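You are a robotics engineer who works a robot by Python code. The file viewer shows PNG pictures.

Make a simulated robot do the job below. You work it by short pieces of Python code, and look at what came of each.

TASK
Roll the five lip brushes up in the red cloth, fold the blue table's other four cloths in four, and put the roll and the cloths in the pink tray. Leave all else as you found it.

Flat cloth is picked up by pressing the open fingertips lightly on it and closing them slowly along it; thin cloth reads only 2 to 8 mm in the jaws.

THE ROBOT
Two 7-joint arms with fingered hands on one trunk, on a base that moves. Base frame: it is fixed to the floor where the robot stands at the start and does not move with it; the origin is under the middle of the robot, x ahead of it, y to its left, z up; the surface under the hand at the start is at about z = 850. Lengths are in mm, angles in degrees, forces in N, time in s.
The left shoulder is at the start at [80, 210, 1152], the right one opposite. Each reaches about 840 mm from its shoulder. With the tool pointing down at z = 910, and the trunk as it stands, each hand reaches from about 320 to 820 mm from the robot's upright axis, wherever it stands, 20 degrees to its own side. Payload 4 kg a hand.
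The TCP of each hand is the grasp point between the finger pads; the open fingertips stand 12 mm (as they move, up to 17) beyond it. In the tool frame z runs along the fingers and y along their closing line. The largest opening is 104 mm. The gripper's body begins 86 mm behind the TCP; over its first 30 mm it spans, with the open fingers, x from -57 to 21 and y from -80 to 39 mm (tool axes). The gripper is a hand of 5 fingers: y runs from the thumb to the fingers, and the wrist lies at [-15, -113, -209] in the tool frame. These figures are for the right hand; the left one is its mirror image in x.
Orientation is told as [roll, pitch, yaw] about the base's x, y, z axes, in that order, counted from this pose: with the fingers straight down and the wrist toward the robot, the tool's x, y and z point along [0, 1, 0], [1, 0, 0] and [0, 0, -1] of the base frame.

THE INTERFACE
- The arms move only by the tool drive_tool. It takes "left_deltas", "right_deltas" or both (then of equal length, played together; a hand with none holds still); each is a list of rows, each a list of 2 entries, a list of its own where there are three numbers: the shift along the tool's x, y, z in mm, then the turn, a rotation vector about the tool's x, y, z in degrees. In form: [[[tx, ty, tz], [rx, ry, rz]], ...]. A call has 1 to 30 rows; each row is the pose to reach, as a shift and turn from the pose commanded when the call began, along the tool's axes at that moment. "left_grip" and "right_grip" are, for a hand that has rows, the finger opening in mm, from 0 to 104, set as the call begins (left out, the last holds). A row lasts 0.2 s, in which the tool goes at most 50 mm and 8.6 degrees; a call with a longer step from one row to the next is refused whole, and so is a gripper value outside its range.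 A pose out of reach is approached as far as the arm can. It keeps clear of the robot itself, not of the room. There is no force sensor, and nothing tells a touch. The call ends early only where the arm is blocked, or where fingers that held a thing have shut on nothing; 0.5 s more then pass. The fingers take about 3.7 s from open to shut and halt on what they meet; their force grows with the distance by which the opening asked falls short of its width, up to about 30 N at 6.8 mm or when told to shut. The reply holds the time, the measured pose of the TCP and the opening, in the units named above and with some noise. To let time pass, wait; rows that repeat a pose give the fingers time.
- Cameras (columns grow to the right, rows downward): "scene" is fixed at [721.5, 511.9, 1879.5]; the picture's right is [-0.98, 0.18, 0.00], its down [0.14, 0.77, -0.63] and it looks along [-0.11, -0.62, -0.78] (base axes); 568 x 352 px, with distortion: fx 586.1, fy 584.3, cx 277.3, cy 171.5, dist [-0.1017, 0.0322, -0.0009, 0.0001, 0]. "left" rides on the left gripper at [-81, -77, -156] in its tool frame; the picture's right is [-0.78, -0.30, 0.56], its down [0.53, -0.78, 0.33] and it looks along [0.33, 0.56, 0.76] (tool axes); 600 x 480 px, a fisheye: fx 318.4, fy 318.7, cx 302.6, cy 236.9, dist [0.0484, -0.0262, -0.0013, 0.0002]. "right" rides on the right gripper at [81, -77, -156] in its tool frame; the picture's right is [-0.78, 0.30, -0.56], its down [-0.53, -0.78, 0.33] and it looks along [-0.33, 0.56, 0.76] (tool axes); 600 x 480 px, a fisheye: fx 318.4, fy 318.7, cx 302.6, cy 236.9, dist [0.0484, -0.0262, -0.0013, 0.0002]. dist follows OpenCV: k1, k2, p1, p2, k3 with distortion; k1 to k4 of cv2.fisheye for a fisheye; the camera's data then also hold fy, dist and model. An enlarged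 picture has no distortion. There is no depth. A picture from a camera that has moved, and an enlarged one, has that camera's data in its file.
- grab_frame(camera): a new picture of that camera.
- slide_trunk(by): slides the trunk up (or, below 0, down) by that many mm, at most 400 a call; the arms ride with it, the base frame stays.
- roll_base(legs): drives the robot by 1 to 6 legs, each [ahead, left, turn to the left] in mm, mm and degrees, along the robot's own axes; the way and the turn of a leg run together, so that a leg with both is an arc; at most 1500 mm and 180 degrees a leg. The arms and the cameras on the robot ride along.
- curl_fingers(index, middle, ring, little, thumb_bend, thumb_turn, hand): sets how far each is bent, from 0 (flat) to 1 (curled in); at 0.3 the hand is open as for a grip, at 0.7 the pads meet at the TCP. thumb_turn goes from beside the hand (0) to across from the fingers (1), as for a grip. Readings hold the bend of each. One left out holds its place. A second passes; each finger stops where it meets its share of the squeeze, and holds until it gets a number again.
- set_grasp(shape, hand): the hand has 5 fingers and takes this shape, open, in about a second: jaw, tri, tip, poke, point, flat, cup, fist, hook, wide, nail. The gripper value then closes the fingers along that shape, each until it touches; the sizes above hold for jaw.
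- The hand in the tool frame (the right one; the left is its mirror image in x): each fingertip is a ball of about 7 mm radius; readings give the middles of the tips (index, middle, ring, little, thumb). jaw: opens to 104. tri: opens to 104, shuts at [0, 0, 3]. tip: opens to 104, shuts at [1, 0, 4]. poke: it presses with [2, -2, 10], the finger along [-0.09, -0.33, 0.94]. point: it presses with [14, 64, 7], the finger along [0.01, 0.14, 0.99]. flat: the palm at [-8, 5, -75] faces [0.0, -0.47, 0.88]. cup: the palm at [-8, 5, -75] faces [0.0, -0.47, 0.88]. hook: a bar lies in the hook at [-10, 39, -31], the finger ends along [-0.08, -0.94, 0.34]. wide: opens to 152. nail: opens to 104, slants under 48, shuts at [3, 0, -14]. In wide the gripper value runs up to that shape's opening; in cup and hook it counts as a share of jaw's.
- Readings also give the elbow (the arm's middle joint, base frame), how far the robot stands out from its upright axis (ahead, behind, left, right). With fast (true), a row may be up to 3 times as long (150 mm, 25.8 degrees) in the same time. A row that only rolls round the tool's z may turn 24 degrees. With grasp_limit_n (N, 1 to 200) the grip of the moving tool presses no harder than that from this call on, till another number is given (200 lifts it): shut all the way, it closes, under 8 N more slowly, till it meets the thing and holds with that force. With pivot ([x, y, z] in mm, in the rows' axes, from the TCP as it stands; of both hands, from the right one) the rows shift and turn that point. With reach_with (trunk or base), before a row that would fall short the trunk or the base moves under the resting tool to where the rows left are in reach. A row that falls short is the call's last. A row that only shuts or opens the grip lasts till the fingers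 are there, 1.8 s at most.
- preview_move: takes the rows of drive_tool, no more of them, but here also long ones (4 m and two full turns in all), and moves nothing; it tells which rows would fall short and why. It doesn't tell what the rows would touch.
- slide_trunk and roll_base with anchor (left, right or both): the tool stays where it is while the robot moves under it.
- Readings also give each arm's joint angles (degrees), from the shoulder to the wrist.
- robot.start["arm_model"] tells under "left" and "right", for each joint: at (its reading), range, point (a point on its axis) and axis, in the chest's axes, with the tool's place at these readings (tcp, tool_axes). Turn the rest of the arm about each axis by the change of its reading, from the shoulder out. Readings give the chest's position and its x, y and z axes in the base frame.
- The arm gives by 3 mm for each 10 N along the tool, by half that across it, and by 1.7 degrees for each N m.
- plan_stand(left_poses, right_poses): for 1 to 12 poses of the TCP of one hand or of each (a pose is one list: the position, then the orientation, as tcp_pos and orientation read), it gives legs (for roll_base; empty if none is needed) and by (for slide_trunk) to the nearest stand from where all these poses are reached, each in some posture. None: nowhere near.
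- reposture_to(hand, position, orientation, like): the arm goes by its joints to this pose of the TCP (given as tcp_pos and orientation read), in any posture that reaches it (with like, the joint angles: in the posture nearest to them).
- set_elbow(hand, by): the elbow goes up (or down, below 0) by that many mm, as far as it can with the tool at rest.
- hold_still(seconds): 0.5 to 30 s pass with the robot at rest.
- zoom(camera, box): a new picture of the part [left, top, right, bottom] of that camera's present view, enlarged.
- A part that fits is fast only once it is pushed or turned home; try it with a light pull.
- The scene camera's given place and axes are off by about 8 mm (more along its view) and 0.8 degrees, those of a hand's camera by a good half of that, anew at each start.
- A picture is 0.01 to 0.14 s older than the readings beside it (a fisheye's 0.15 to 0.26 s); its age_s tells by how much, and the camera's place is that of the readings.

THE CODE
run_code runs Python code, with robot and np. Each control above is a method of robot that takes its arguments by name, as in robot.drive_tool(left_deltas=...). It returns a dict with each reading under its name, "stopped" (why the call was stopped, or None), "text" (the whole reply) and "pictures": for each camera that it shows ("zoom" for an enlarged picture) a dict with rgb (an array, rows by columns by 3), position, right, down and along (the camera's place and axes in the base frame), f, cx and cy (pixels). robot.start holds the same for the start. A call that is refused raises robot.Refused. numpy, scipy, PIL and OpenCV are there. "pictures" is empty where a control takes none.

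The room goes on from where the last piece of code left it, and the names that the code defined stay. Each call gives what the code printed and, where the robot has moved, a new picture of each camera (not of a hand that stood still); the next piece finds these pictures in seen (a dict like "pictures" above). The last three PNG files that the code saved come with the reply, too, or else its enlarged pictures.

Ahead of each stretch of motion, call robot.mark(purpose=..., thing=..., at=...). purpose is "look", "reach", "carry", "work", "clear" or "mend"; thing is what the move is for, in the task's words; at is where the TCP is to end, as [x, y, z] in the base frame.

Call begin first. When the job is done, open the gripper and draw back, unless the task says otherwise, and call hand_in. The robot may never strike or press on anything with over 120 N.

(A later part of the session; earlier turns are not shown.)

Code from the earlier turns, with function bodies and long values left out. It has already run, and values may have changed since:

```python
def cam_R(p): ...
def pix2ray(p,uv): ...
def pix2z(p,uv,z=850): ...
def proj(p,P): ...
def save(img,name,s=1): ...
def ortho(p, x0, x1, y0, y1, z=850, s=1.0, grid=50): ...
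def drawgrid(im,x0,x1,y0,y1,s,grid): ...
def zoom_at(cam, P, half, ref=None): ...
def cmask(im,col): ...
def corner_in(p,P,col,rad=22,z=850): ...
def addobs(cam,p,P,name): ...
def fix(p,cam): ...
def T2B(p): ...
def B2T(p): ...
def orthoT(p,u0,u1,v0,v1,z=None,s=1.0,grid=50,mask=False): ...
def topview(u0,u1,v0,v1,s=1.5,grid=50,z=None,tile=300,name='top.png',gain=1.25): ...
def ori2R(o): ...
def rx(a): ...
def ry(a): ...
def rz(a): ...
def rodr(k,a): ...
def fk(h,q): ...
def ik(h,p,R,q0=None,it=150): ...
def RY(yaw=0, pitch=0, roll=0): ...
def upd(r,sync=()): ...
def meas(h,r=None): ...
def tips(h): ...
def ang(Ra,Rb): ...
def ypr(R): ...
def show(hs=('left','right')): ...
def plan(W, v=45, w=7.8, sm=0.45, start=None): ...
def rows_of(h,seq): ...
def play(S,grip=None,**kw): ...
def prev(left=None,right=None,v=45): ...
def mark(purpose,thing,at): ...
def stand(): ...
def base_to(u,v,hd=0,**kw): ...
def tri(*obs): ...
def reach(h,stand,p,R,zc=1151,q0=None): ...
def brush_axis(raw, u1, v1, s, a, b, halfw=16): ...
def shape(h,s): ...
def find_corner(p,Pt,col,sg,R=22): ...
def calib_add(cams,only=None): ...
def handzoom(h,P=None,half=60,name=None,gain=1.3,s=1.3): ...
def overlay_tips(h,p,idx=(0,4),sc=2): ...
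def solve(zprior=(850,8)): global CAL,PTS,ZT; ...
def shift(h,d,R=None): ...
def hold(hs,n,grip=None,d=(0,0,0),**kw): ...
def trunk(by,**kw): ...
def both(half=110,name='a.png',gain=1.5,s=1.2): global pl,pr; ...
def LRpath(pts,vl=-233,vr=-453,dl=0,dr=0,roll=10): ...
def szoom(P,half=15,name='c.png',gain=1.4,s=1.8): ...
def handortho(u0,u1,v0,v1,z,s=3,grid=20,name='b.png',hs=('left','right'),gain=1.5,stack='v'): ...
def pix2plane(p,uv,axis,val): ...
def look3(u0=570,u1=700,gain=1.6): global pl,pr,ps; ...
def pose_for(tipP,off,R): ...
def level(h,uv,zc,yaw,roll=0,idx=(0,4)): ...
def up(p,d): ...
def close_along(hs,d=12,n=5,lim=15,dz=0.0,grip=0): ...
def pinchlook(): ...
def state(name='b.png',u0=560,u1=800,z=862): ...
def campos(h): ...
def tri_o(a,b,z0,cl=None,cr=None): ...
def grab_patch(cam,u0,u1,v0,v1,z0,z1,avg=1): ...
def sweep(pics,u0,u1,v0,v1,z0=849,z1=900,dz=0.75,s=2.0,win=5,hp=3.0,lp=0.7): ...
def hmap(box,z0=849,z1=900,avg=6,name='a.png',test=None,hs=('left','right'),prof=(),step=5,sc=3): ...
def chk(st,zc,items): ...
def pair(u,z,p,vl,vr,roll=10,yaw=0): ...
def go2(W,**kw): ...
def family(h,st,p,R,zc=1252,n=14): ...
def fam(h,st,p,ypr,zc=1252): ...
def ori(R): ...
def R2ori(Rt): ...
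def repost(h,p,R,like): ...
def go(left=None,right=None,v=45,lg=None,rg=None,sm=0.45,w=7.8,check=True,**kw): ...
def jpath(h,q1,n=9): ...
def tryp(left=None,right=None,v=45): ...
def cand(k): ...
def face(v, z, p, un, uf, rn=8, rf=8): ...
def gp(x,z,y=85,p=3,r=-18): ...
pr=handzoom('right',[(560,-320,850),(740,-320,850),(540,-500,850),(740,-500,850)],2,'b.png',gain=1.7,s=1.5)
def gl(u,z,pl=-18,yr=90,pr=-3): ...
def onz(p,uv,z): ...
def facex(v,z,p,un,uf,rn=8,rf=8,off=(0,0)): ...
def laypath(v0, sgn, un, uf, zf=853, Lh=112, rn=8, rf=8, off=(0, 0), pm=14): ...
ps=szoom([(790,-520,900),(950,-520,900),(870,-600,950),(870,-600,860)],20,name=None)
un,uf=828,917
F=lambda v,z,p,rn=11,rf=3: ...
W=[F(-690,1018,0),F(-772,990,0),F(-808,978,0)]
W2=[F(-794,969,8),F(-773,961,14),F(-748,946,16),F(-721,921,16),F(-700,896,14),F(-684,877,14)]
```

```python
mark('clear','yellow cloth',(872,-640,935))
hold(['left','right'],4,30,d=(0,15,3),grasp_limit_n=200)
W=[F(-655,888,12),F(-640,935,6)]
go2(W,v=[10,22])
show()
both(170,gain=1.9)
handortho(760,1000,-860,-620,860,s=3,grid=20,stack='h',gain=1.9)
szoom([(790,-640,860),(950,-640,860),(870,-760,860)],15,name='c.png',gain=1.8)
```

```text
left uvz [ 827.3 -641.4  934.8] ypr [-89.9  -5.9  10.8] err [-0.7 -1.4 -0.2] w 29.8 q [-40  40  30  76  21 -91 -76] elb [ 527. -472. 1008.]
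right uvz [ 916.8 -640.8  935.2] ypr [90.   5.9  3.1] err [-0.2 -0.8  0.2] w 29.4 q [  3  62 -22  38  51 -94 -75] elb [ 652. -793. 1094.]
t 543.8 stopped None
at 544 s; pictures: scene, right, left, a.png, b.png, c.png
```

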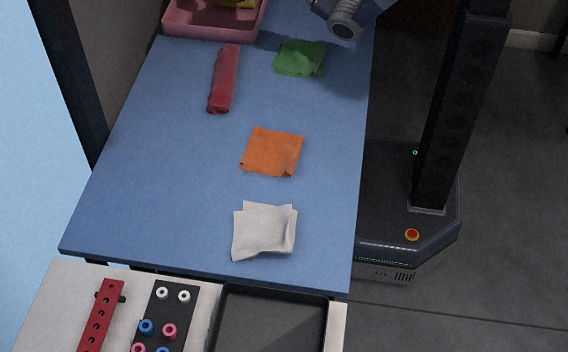

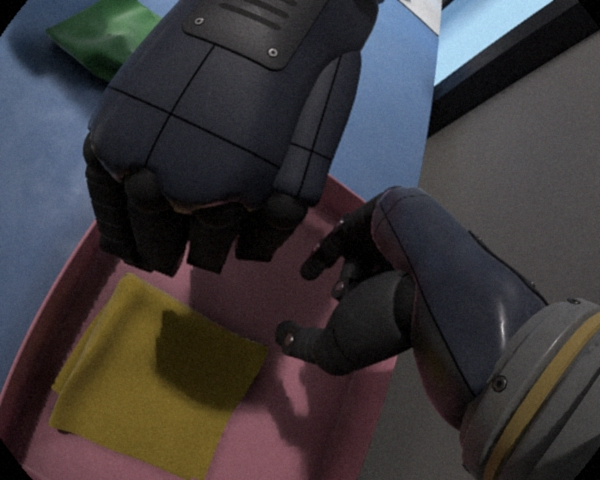

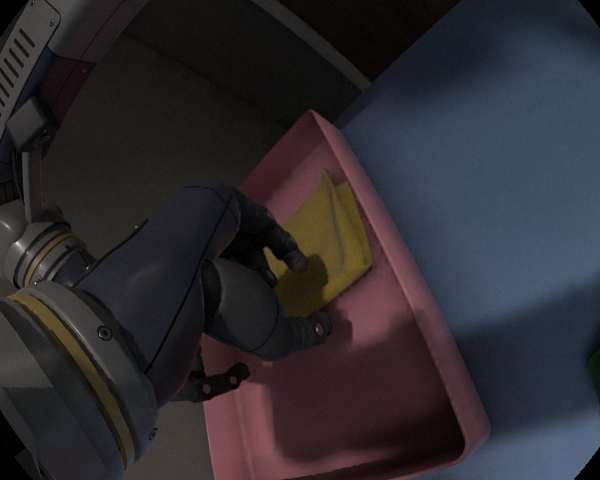

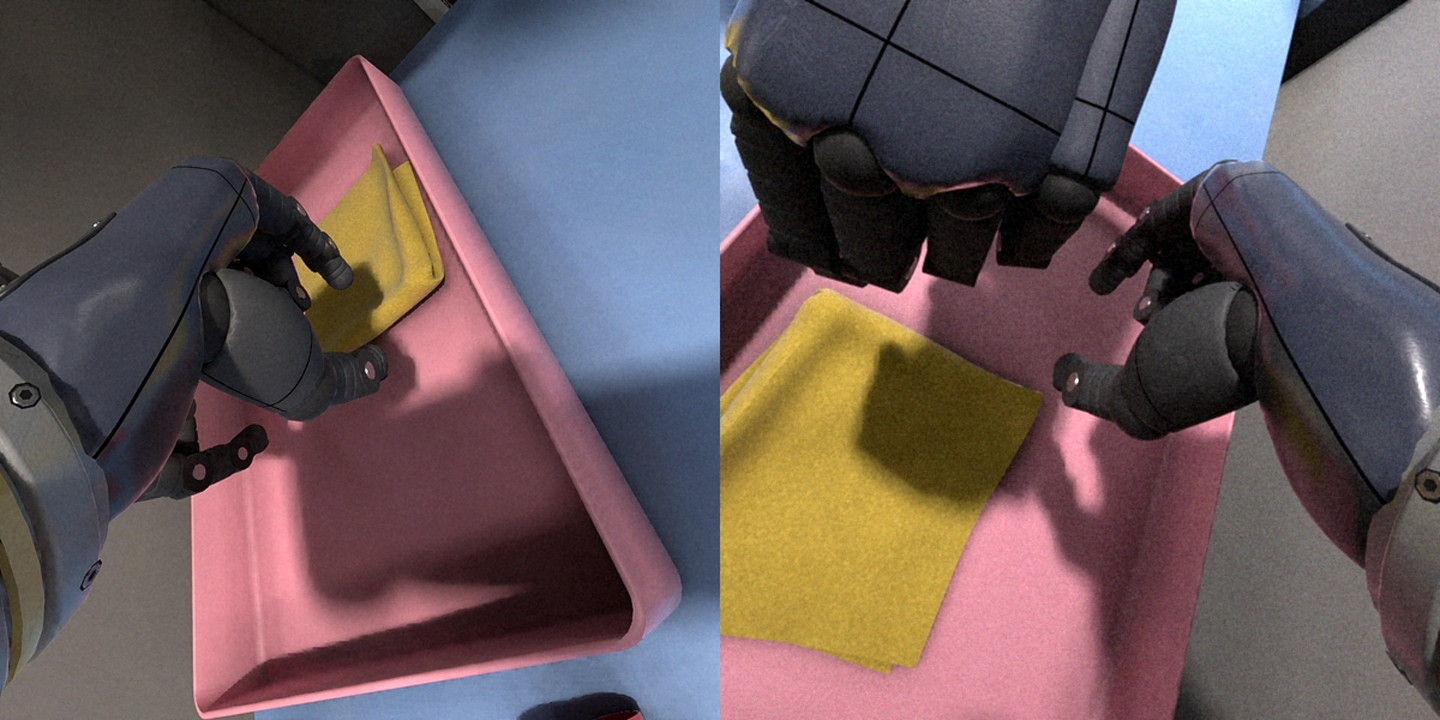

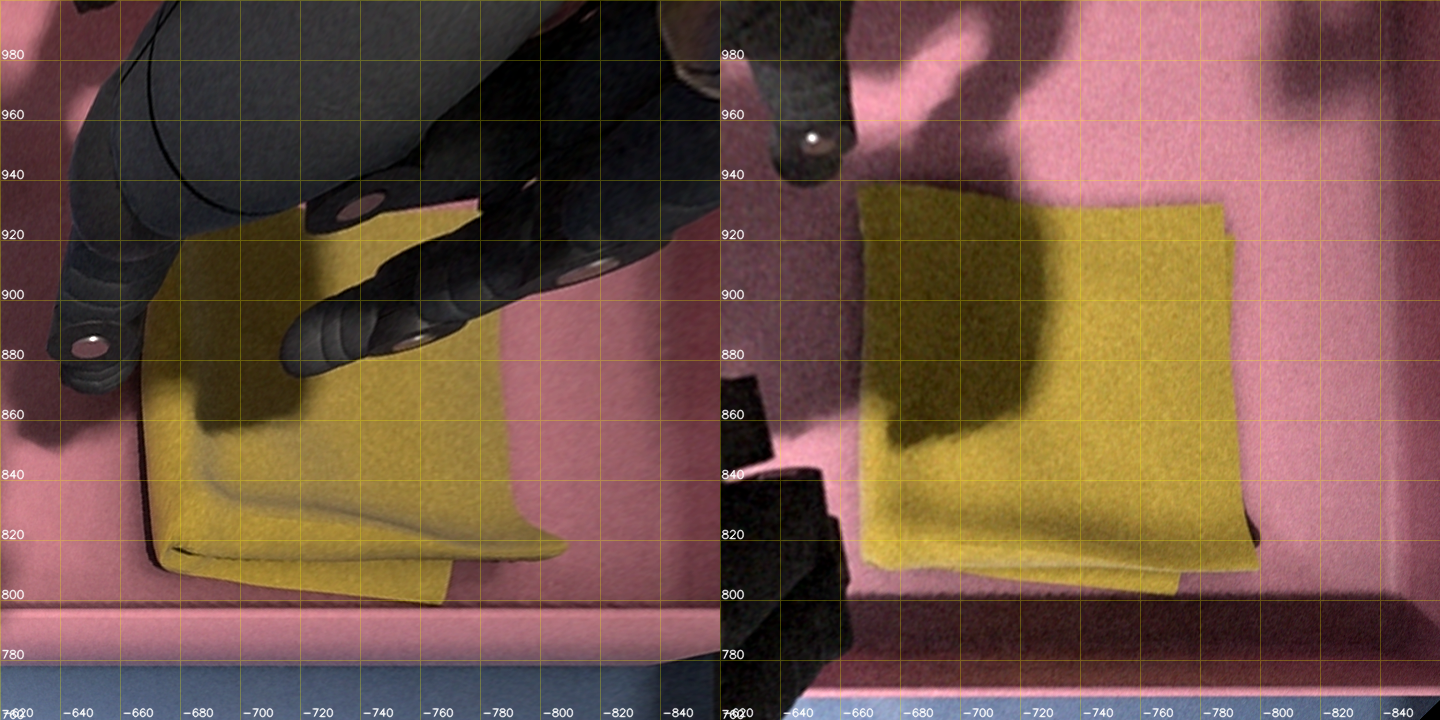

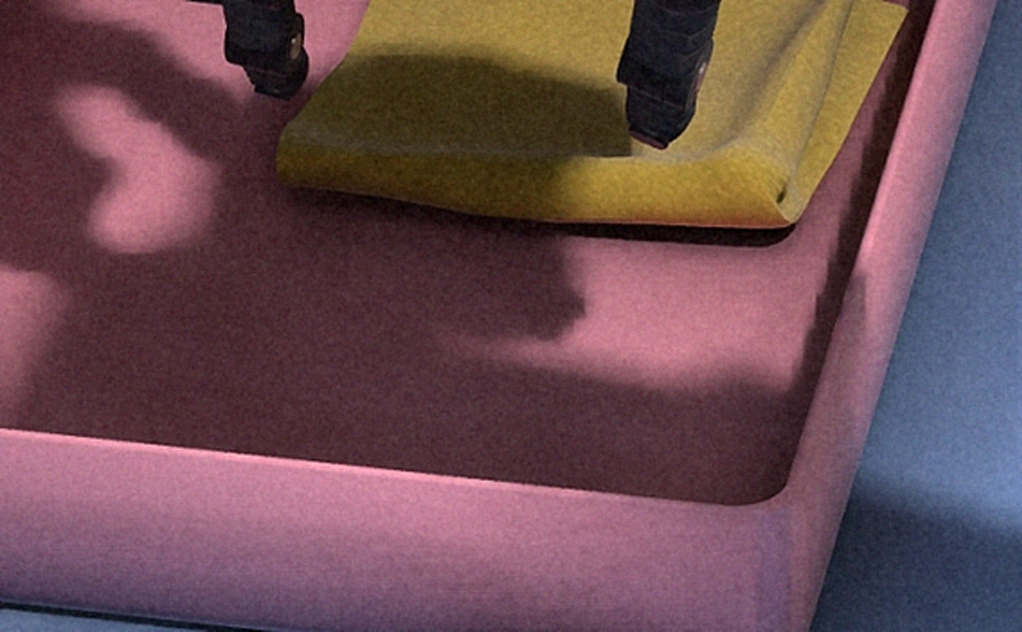

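```python
topview(740,920,-540,-200,s=3,grid=20,z=865)
szoom([(790,-235,850),(860,-235,850),(820,-300,880)],12,name='c.png',gain=1.7)
g=(np.array([830,-367,862.6]),RY(4.7,0,-4))
L=[((826,-560,955),RY(-70,-4,6)),((826,-450,955),RY(-30,-2,0)),up(g,70)]
Rr=[((880,-730,960),RY(88,2,4)),((815,-820,970),RY(85,0,5)),((770,-870,970),RY(80,0,6))]
print(tryp(L,Rr))
L2=L+[g,up(g,125),((900,-520,990),RY(2,-5,-4)),((1004,-683,975),RY(0,-8,-4)),((1004,-683,925),RY(0,-8,-4)),((978,-683,868),RY(0,-8,-4))]
print(tryp(L2,Rr+[Rr[-1]]*6))
```

```text
(14, 'every row is in reach')
(29, 'every row is in reach')
at 544 s; pictures: scene, top.png, c.png
```

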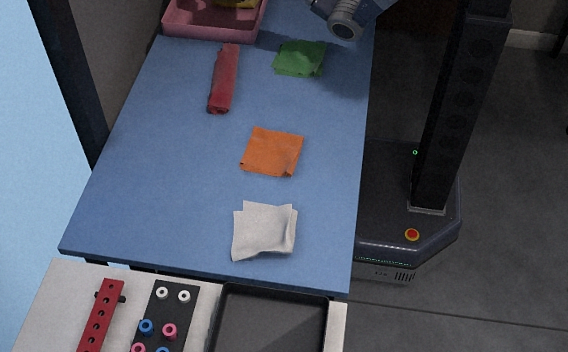

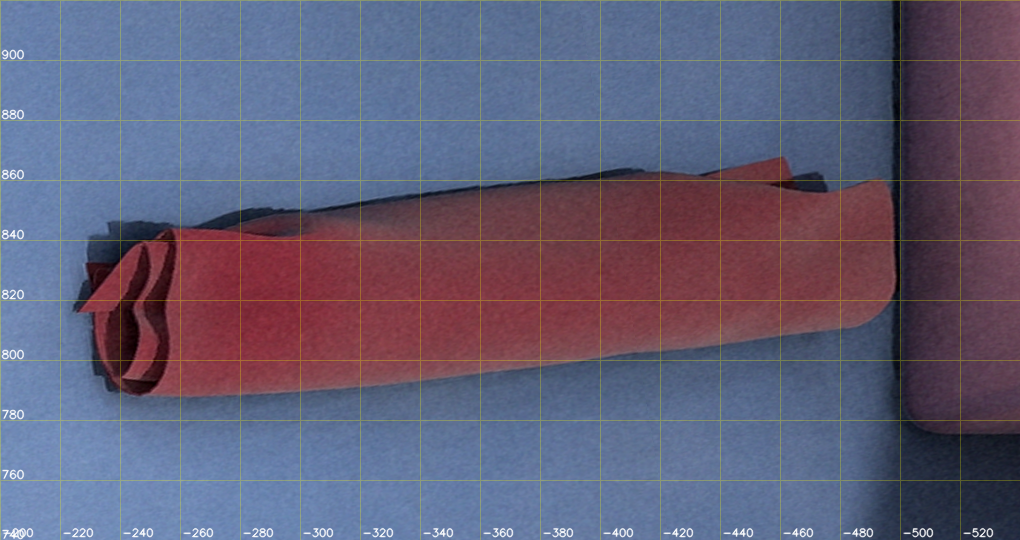

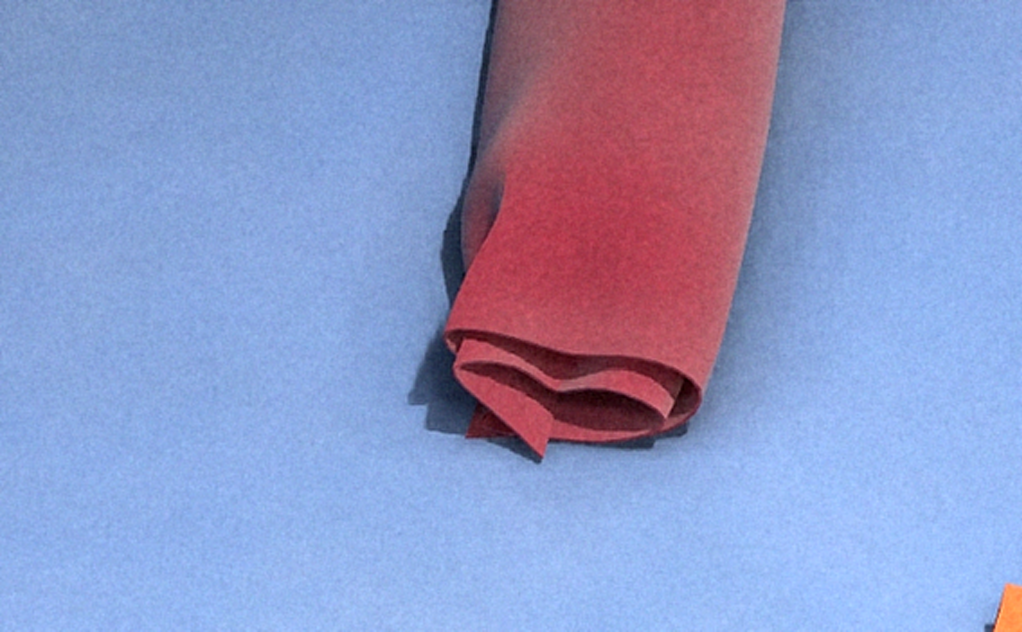

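```python
g=(np.array([828,-366,862.6]),RY(5.3,0,-4))
L=[((826,-560,955),RY(-70,-4,6)),((826,-450,955),RY(-30,-2,0)),up(g,62)]
mark('reach','roll',g[0])
go(L,Rr,v=40,lg=60)
shape('left','jaw')
show(); print(tips('left').round(0))
handortho(760,900,-520,-220,865,s=3,grid=20,hs=('left',),gain=1.5)
```

```text
left uvz [ 827.8 -367.2  924.9] ypr [ 5.3  0.  -4. ] err [-0.2 -1.2  0.3] w 97.3 q [-40  24  51 105 -10 -84 -10] elb [ 472. -435.  971.]
right uvz [ 769.4 -870.5  970. ] ypr [80.3 -0.2  6. ] err [-0.6 -0.5 -0. ] w 29.4 q [  56   52  -47   75   79 -109  -70] elb [ 510. -969. 1055.]
t 548.0 stopped None
[[ 885. -368.  922.]
 [ 879. -352.  920.]
 [ 875. -336.  922.]
 [ 870. -318.  936.]
 [ 769. -372.  923.]]
at 549 s; pictures: scene, right, left, b.png
```

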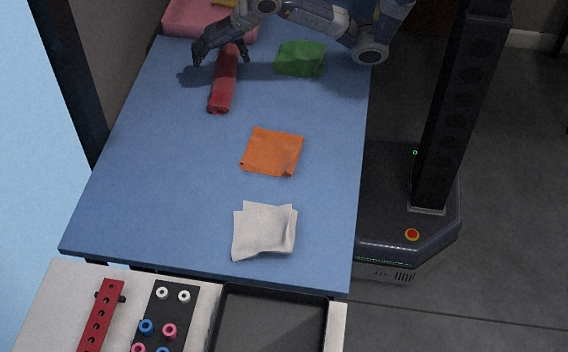

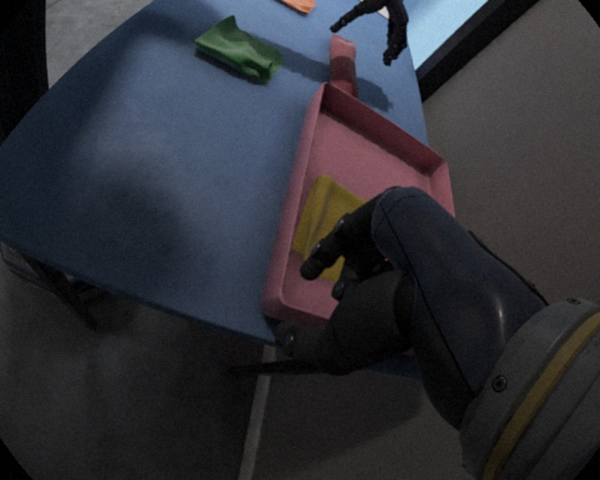

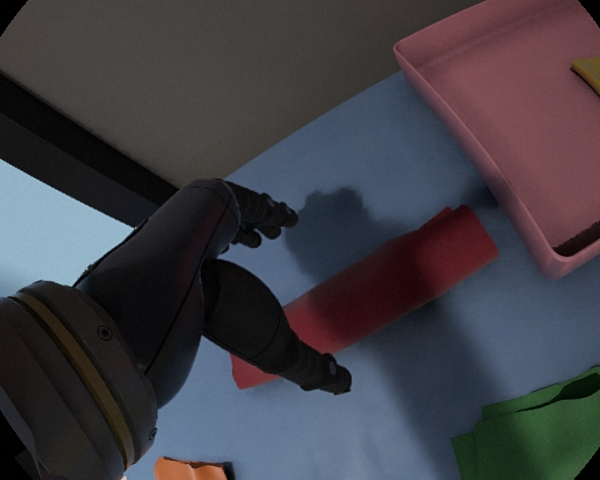

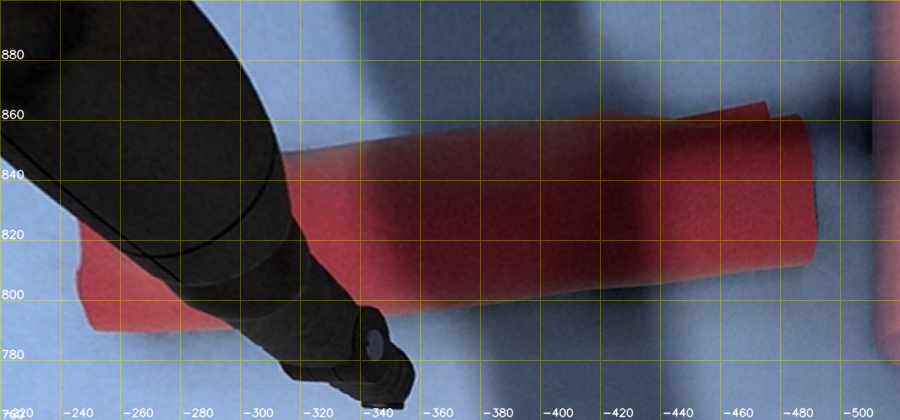

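```python
g=(np.array([828,-371,863.2]),RY(5.3,0,-4))
go([up(g,20),up(g,6),g],v=[14,10,4],lg=72,grasp_limit_n=8)
show(['left']); print(tips('left').round(0))
hold(['left'],1,20,grasp_limit_n=8); show(['left'])
hold(['left'],2,6,grasp_limit_n=8); show(['left']); print(tips('left').round(0))
handzoom('left',[(828,-260,865),(828,-490,865)],20,name='a.png',gain=1.7)
szoom([(780,-235,850),(880,-235,850),(830,-500,880)],12,name='c.png',gain=1.7)
```

```text
left uvz [ 827.6 -371.2  864.1] ypr [ 5.4  0.  -4. ] err [-0.4 -0.2  0.9] w 72.8 q [-43  16  52  99  -6 -72  -5] elb [ 438. -411.  958.]
t 554.2 stopped None
[[ 870. -373.  861.]
 [ 869. -357.  858.]
 [ 869. -340.  862.]
 [ 868. -322.  875.]
 [ 784. -376.  862.]]
left uvz [ 827.4 -371.3  865.8] ypr [ 5.3 -0.1 -4. ] err [-0.6 -0.3  2.6] w 22.6 q [-43  16  52  99  -6 -72  -5] elb [ 439. -412.  958.]
t 555.9 stopped None
left uvz [ 827.6 -371.3  866.2] ypr [ 5.4 -0.1 -4. ] err [-0.4 -0.3  3. ] w 22.2 q [-43  16  52  99  -6 -72  -5] elb [ 439. -412.  958.]
t 557.0 stopped None
[[ 844. -376.  863.]
 [ 841. -359.  863.]
 [ 836. -343.  862.]
 [ 835. -327.  875.]
 [ 806. -375.  863.]]
at 557 s; pictures: scene, left, a.png, c.png
```

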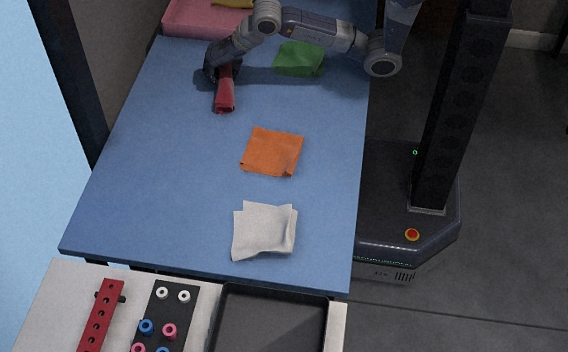

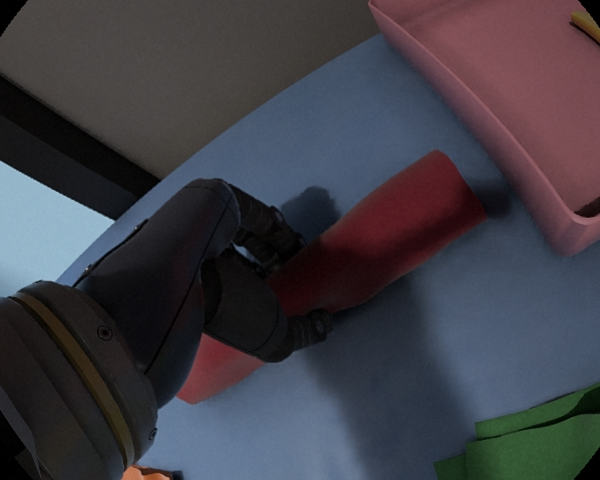

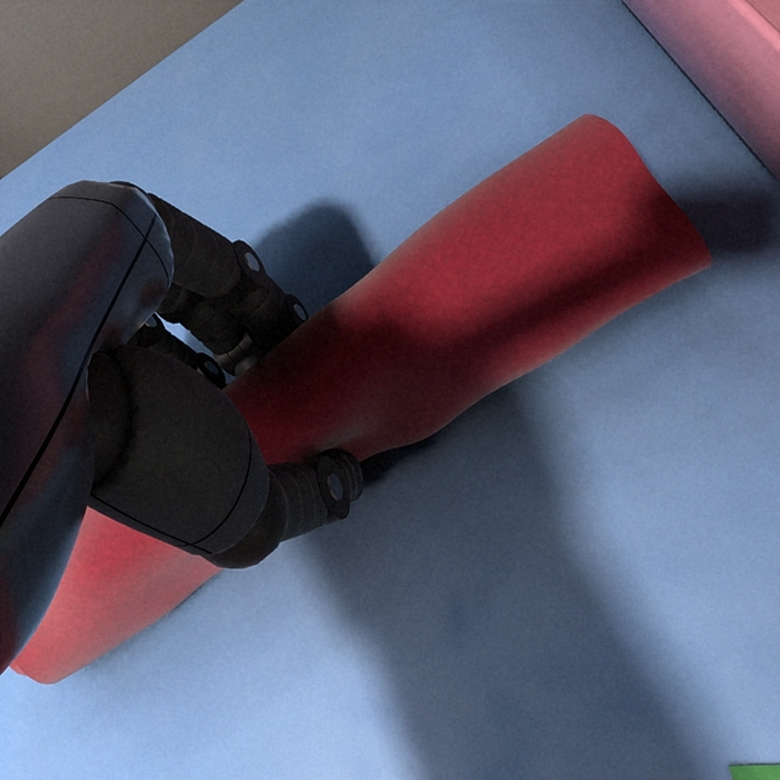

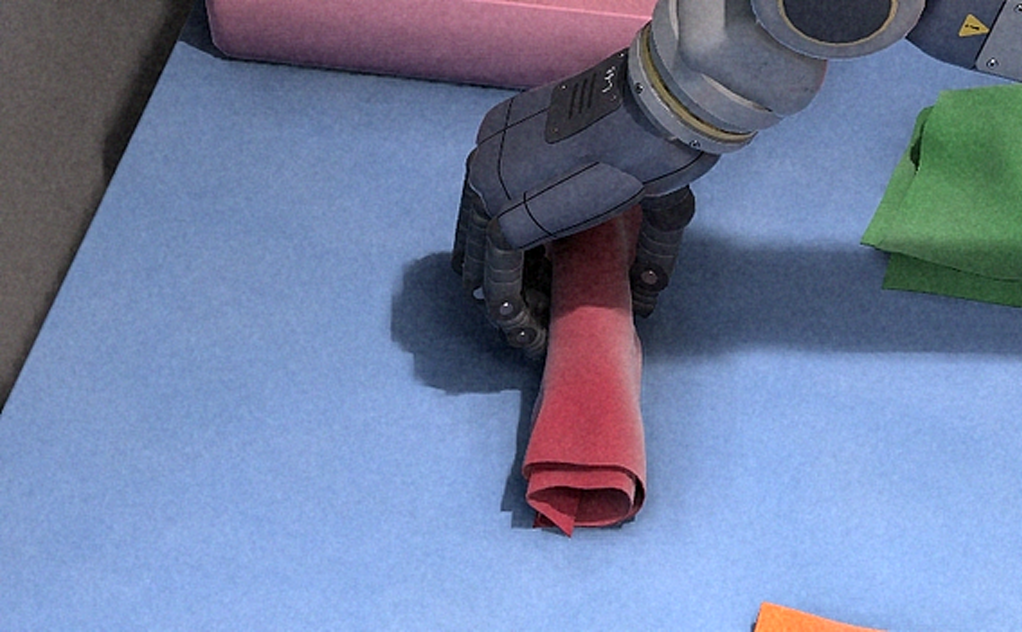

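```python
mark('carry','roll',(980,-683,868))
go([up(g,15),up(g,75)],v=[6,14])
show(['left'])
handzoom('left',[(828,-260,935),(828,-490,935),(828,-490,860)],25,name='a.png',gain=1.7)
szoom([(780,-235,850),(880,-235,850),(830,-400,950),(830,-235,950)],15,name='c.png',gain=1.7)
handzoom('right',[(828,-260,935),(828,-490,935),(828,-490,880)],25,name='b.png',gain=2.2)
```

```text
left uvz [ 827.3 -371.7  938.7] ypr [ 5.3  0.  -3.9] err [-0.7 -0.7  0.5] w 14.2 q [-40  26  50 106 -12 -86 -10] elb [ 479. -440.  975.]
t 559.3 stopped None
at 560 s; pictures: scene, left, a.png, c.png, b.png
```

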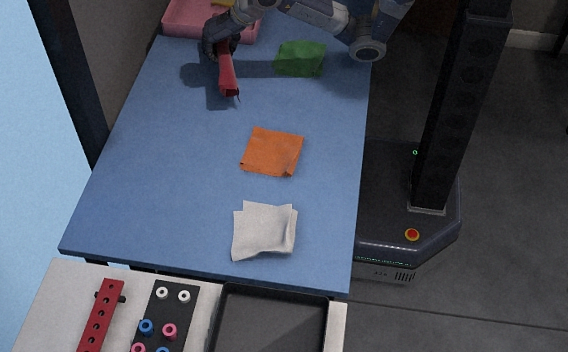

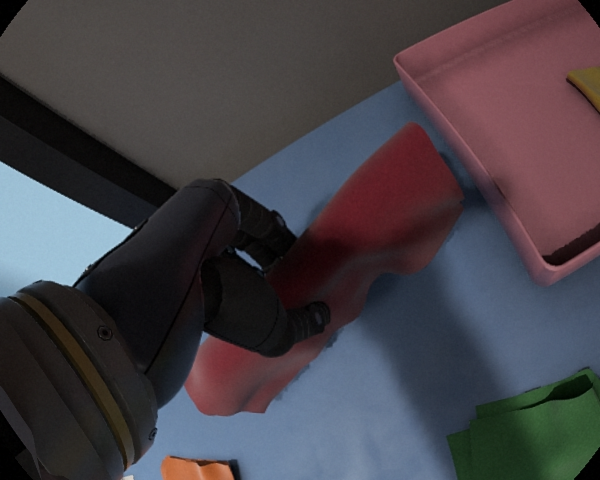

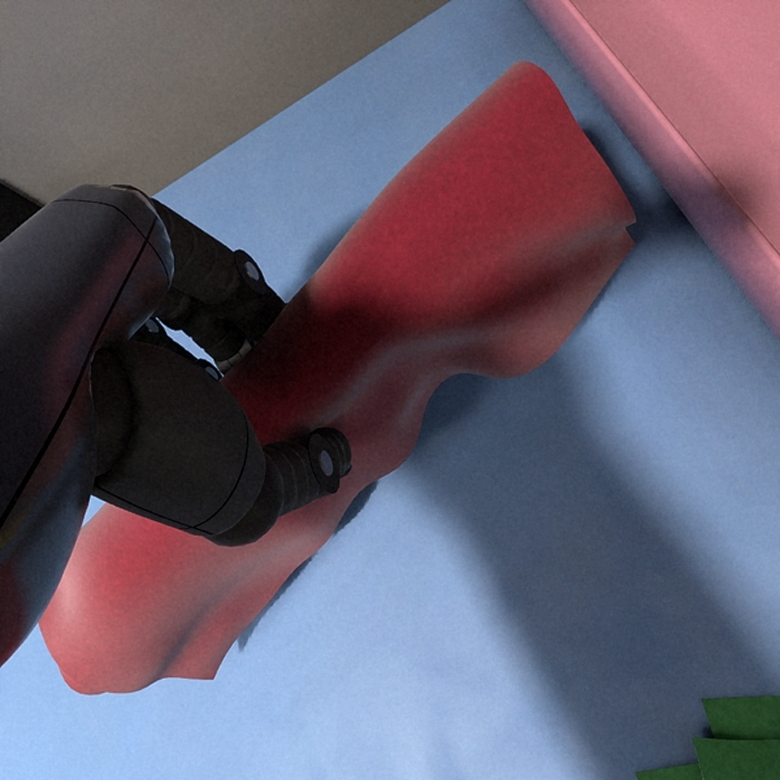

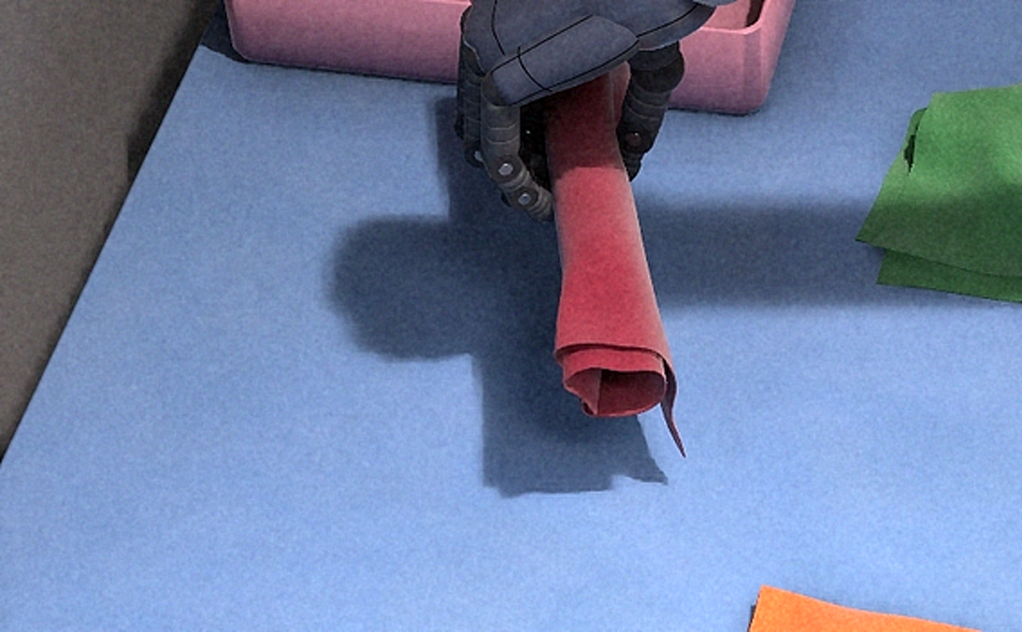

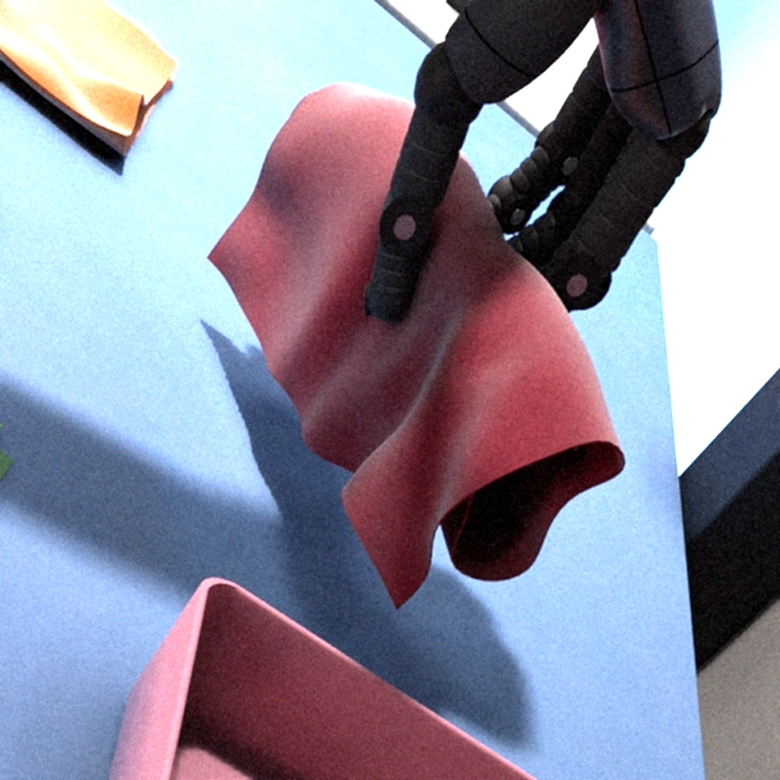

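```python
pa=handzoom('left',[(828,-260,935),(828,-490,935),(828,-490,860)],25)
pc=szoom([(780,-235,850),(880,-235,850),(830,-400,950),(830,-235,950)],15,name=None)
pb=handzoom('right',[(828,-260,935),(828,-490,935),(828,-490,880)],25)
A=lambda x,y:(pa,(x/1.3,y/1.3)); B=lambda x,y:(pb,(x/1.3,y/1.3)); C=lambda x,y:(pc,(x/1.8,y/1.8))
print('tail left',tri(C(685,457),B(208,258),A(216,680)))
print('tail right',tri(B(398,607),A(636,243)))
print('tail bulge',tri(B(343,495),A(520,378)))
print('right end far',tri(B(622,460),A(530,63)))
print('right end near',tri(B(442,525),A(635,222)))
print('left end top',tri(C(610,345),B(320,88)),tri(C(610,345),A(60,660)))
print('left end near',tri(C(668,375),A(135,690)))
print(tips('left').round(0))
handortho(740,920,-520,-220,930,s=3,grid=20,hs=('left',),gain=1.5)
topview(740,920,-540,-200,s=3,grid=20,z=935)
```

```text
tail left (array([ 764. , -271.2,  868.5]), [0.6, 1.1, 0.5])
tail right (array([ 845. , -485.3,  905.3]), [0.5, 0.5])
tail bulge (array([ 821.5, -434.6,  900.2]), [1.2, 1.2])
right end far (array([ 873.2, -476.7,  973.3]), [0.8, 0.8])
right end near (array([ 839.3, -483.6,  932.5]), [1.3, 1.3])
left end top (array([ 780.6, -259.6,  935.5]), [8.5, 8.5]) (array([ 783.8, -258.8,  938.2]), [4.7, 4.7])
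left end near (array([ 766.8, -270.5,  914.9]), [1.4, 1.4])
[[ 840. -376.  935.]
 [ 837. -360.  935.]
 [ 833. -343.  936.]
 [ 832. -328.  947.]
 [ 811. -375.  936.]]
at 560 s; pictures: b.png, top.png
```

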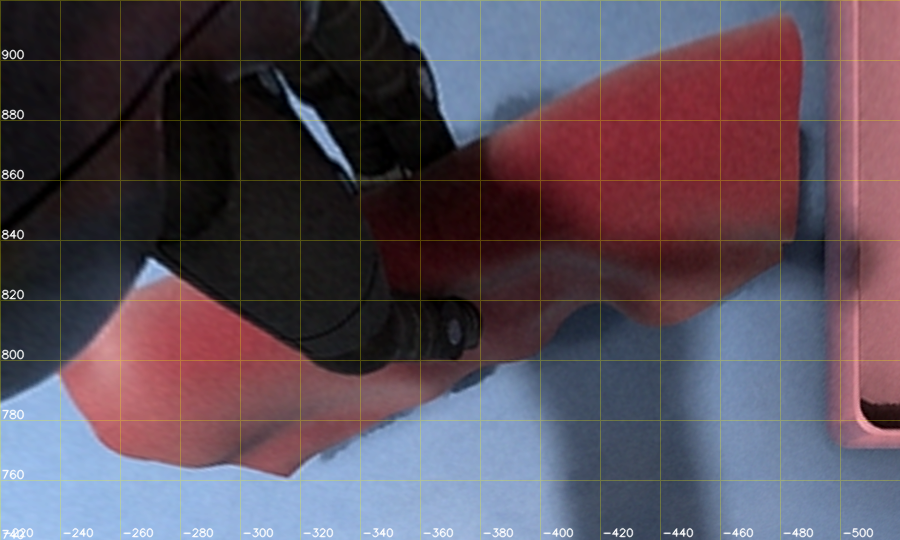

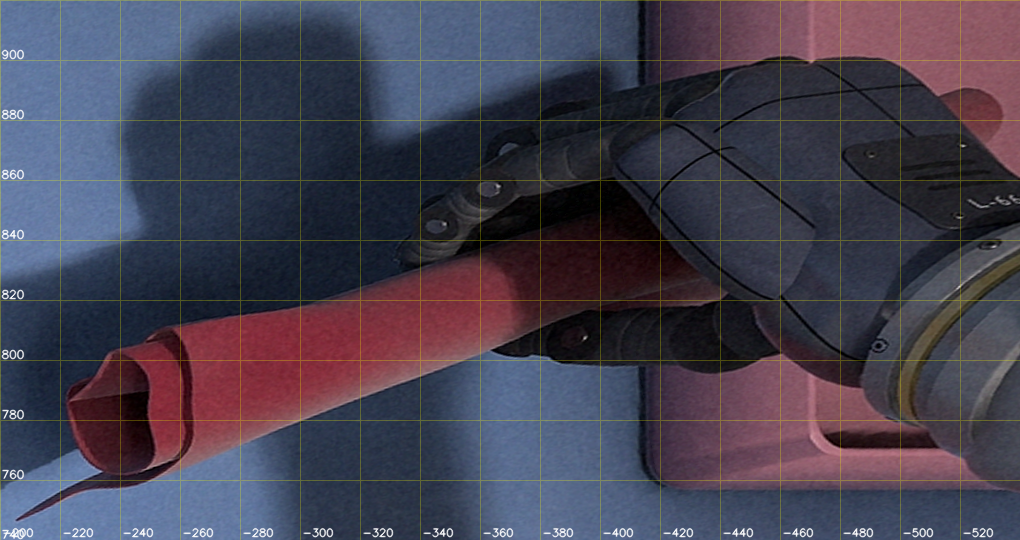

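```python
pR=fix(robot.grab_frame(camera='right')['pictures']['right'],'right')
save(np.clip(pR['rgb']*2.5,0,255).astype(np.uint8),'a.png',1.6)
for uv in [(256,400),(266,400),(243,470),(253,470)]: print(uv,onz(pR,uv,0),onz(pR,uv,80))
Rp=lambda p:RY(-13,p,4)
L=[((835,-385,975),RY(-3,-1,3)),((900,-500,985),Rp(-4)),((995,-650,970),Rp(-6)),((1006,-662,930),Rp(-6))]
print(tryp(L+[((1008,-662,903),Rp(-6)),((968,-662,868),Rp(-4))]))
```

```text
(256, 400) [1113.7 -922.6    0. ] [1083.9 -923.7   80. ]
(266, 400) [1151.9 -915.2    0. ] [1119.4 -916.8   80. ]
(243, 470) [ 1115.9 -1188.      0. ] [ 1086.  -1170.4    80. ]
(253, 470) [ 1152.9 -1183.3     0. ] [ 1120.3 -1166.1    80. ]
(12, 'every row is in reach')
at 560 s; pictures: scene, a.png
```

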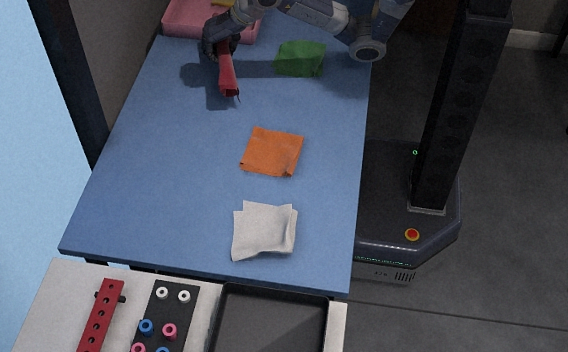

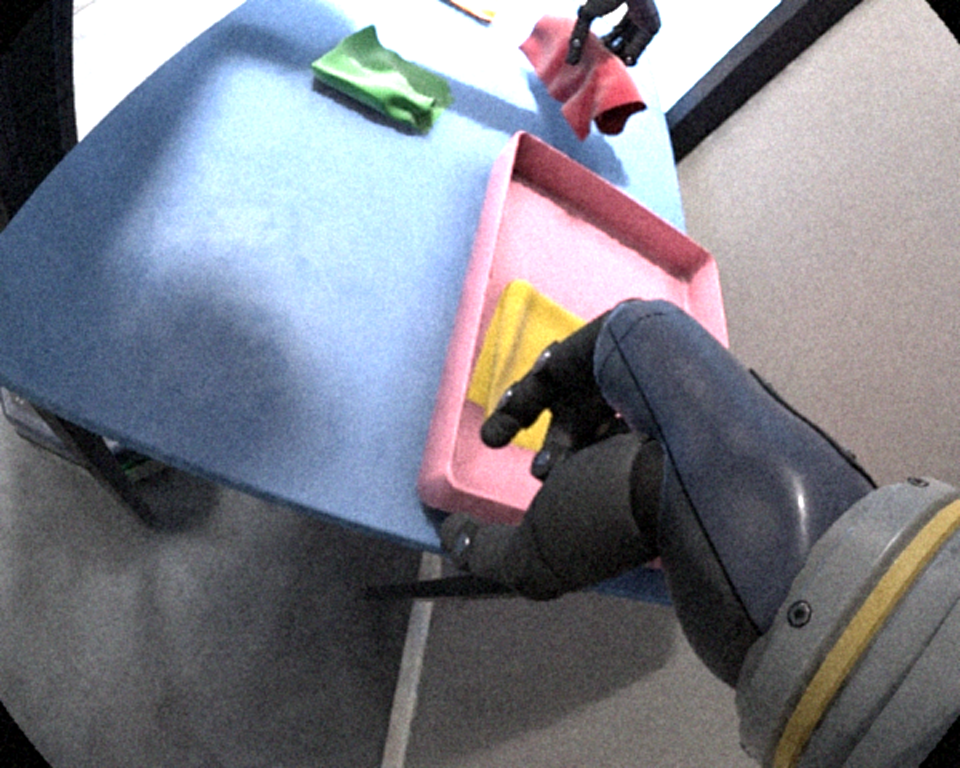

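```python
L=[((835,-385,975),RY(-3,-1,3)),((900,-500,985),Rp(-4)),((990,-655,972),Rp(-6)),((1002,-662,932),Rp(-6))]
go(L,v=[14,24,24,14],w=4)
show(['left'])
pa=handzoom('left',[(1000,-545,925),(1000,-790,925),(940,-790,860)],25,name='a.png',gain=1.9)
pb=handzoom('right',[(1000,-545,925),(1000,-790,925),(940,-790,860)],25,name='b.png',gain=2.3)
pc=szoom([(930,-520,900),(1040,-520,900),(1000,-640,930)],15,name='c.png',gain=1.9)
```

```text
left uvz [1001.5 -663.2  931.9] ypr [-13.   -5.8   4.1] err [-0.5 -1.2 -0.1] w 13.5 q [-39  62  28  35 -37 -52  14] elb [ 591. -519. 1093.]
t 564.0 stopped None
at 565 s; pictures: scene, left, a.png, b.png, c.png
```

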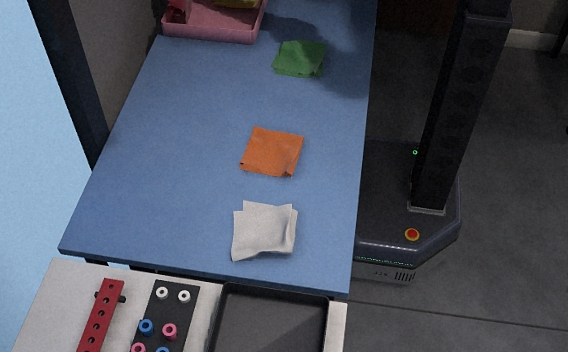

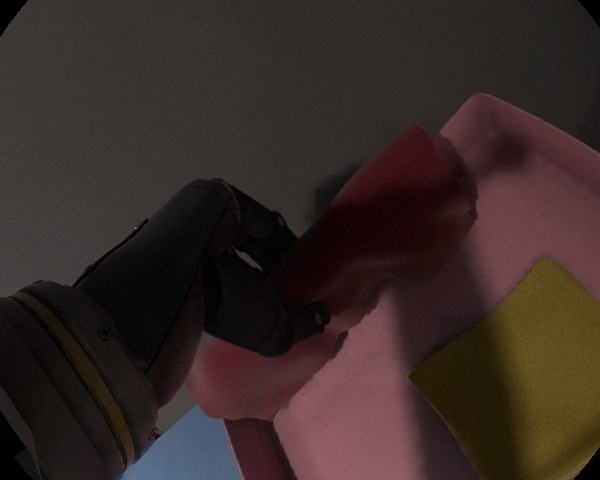

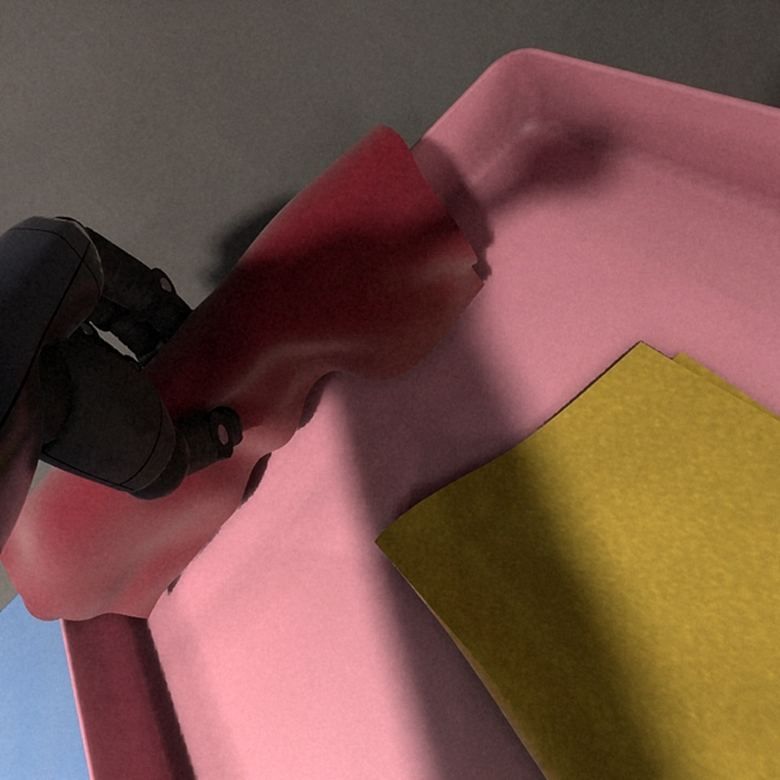

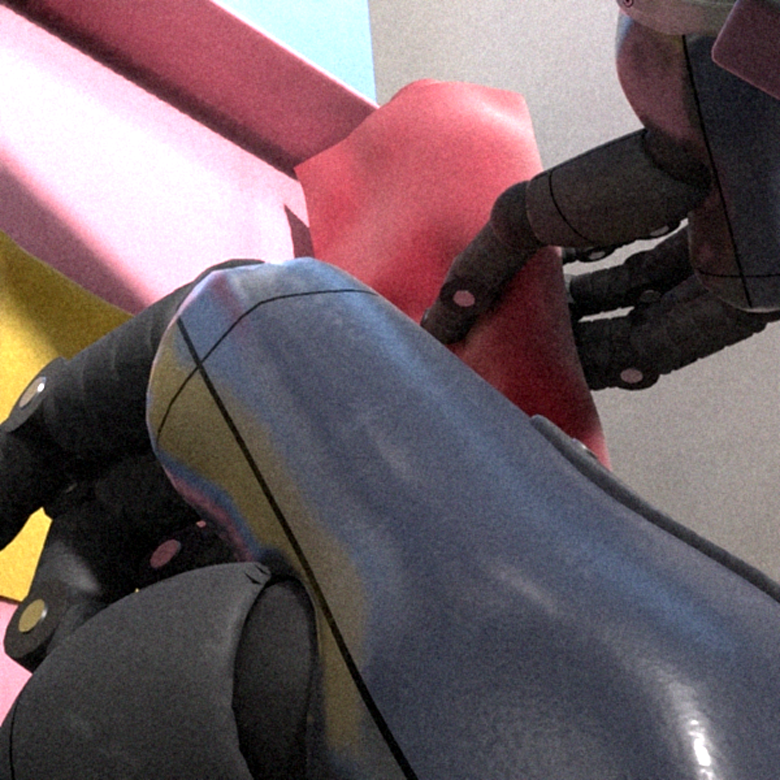

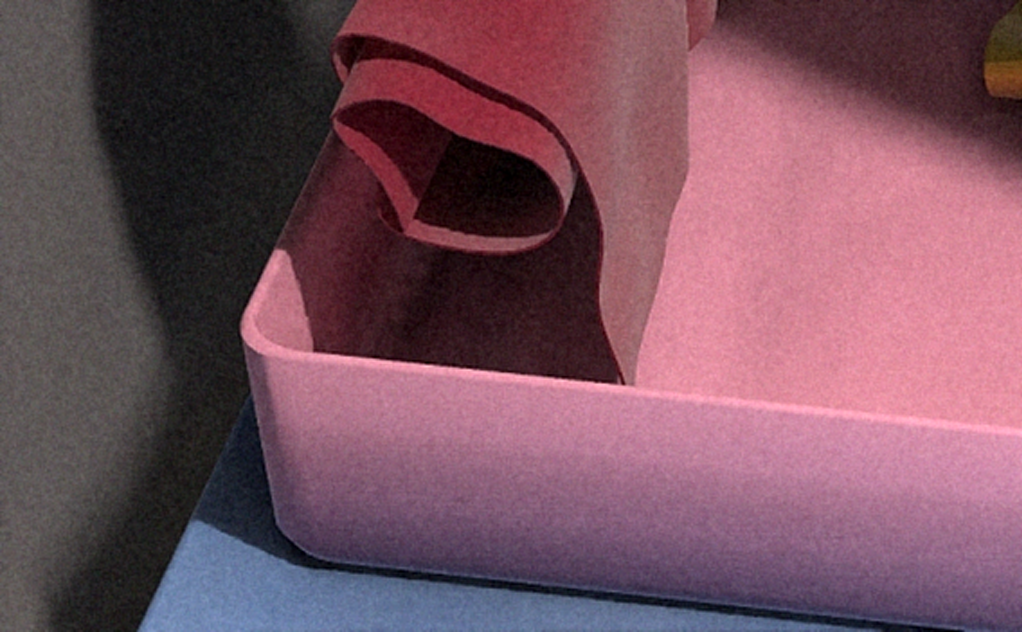

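```python
print('tail left',tri(B(296,168),A(147,617)))
print('left far',tri(C(333,45),B(522,93)))
print('left top/near',tri(C(560,125),B(420,80)))
for z in (875,885,895): print('tail right',onz(pa,(484/1.3,283/1.3),z),'bulge',onz(pa,(390/1.3,378/1.3),z),'mid',onz(pa,(270/1.3,453/1.3),z))
for z in (940,950,960): print('right far top',onz(pa,(385/1.3,126/1.3),z))
print('rim',onz(pa,(527/1.3,48/1.3),899),onz(pa,(430/1.3,132/1.3),899),onz(pc,(276/1.8,250/1.8),899),onz(pc,(243/1.8,325/1.8),899))
print('floor corner',onz(pa,(532/1.3,126/1.3),853))
print(tips('left').round(0))
```

```text
tail left (array([ 973.8, -541.5,  868.2]), [0.6, 0.6])
left far (array([1016.6, -539.5,  950.8]), [0.1, 0.1])
left top/near (array([ 976.7, -544.1,  934.6]), [0.8, 0.8])
tail right [ 980.7 -770.8  875. ] bulge [ 977.7 -716.6  875. ] mid [ 990.2 -650.8  875. ]
tail right [ 976.  -768.9  885. ] bulge [ 973.1 -717.4  885. ] mid [ 985.  -654.8  885. ]
tail right [ 971.3 -767.1  895. ] bulge [ 968.5 -718.2  895. ] mid [ 979.8 -658.8  895. ]
right far top [1020.3 -784.4  940. ]
right far top [1010.6 -780.7  950. ]
right far top [1000.8 -777.1  960. ]
rim [1031.1 -851.5  899. ] [1037.4 -805.7  899. ] [1037.6 -546.2  899. ] [1037.1 -523.   899. ]
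floor corner [1032.9 -846.4  853. ]
[[1012. -671.  929.]
 [1014. -655.  929.]
 [1015. -638.  934.]
 [1017. -624.  947.]
 [ 985. -661.  927.]]
at 565 s; pictures: none, as the robot has not moved
```

```python
L=[((1012,-660,921),Rp(-6)),((1003,-659,909),Rp(-6)),((987,-658,899),Rp(-6)),((971,-657,887),Rp(-5)),((961,-657,876),Rp(-4))]
go(L,v=[8,8,8,8,7])
show(['left'])
pa=handzoom('left',[(1000,-545,885),(1000,-790,885),(920,-790,860)],25,name='a.png',gain=1.9)
pb=handzoom('right',[(1000,-545,885),(1000,-790,885),(920,-790,860)],25,name='b.png',gain=2.3)
pc=szoom([(930,-520,900),(1040,-520,900),(980,-680,880)],15,name='c.png',gain=2.1)
```

```text
left uvz [ 960.4 -657.8  878.2] ypr [-13.1  -4.2   4.1] err [-0.6 -0.8  2.2] w 13.5 q [-43  52  28  44 -35 -52  14] elb [ 557. -512. 1052.]
t 567.6 stopped None
at 571 s; pictures: scene, left, a.png, b.png, c.png
```

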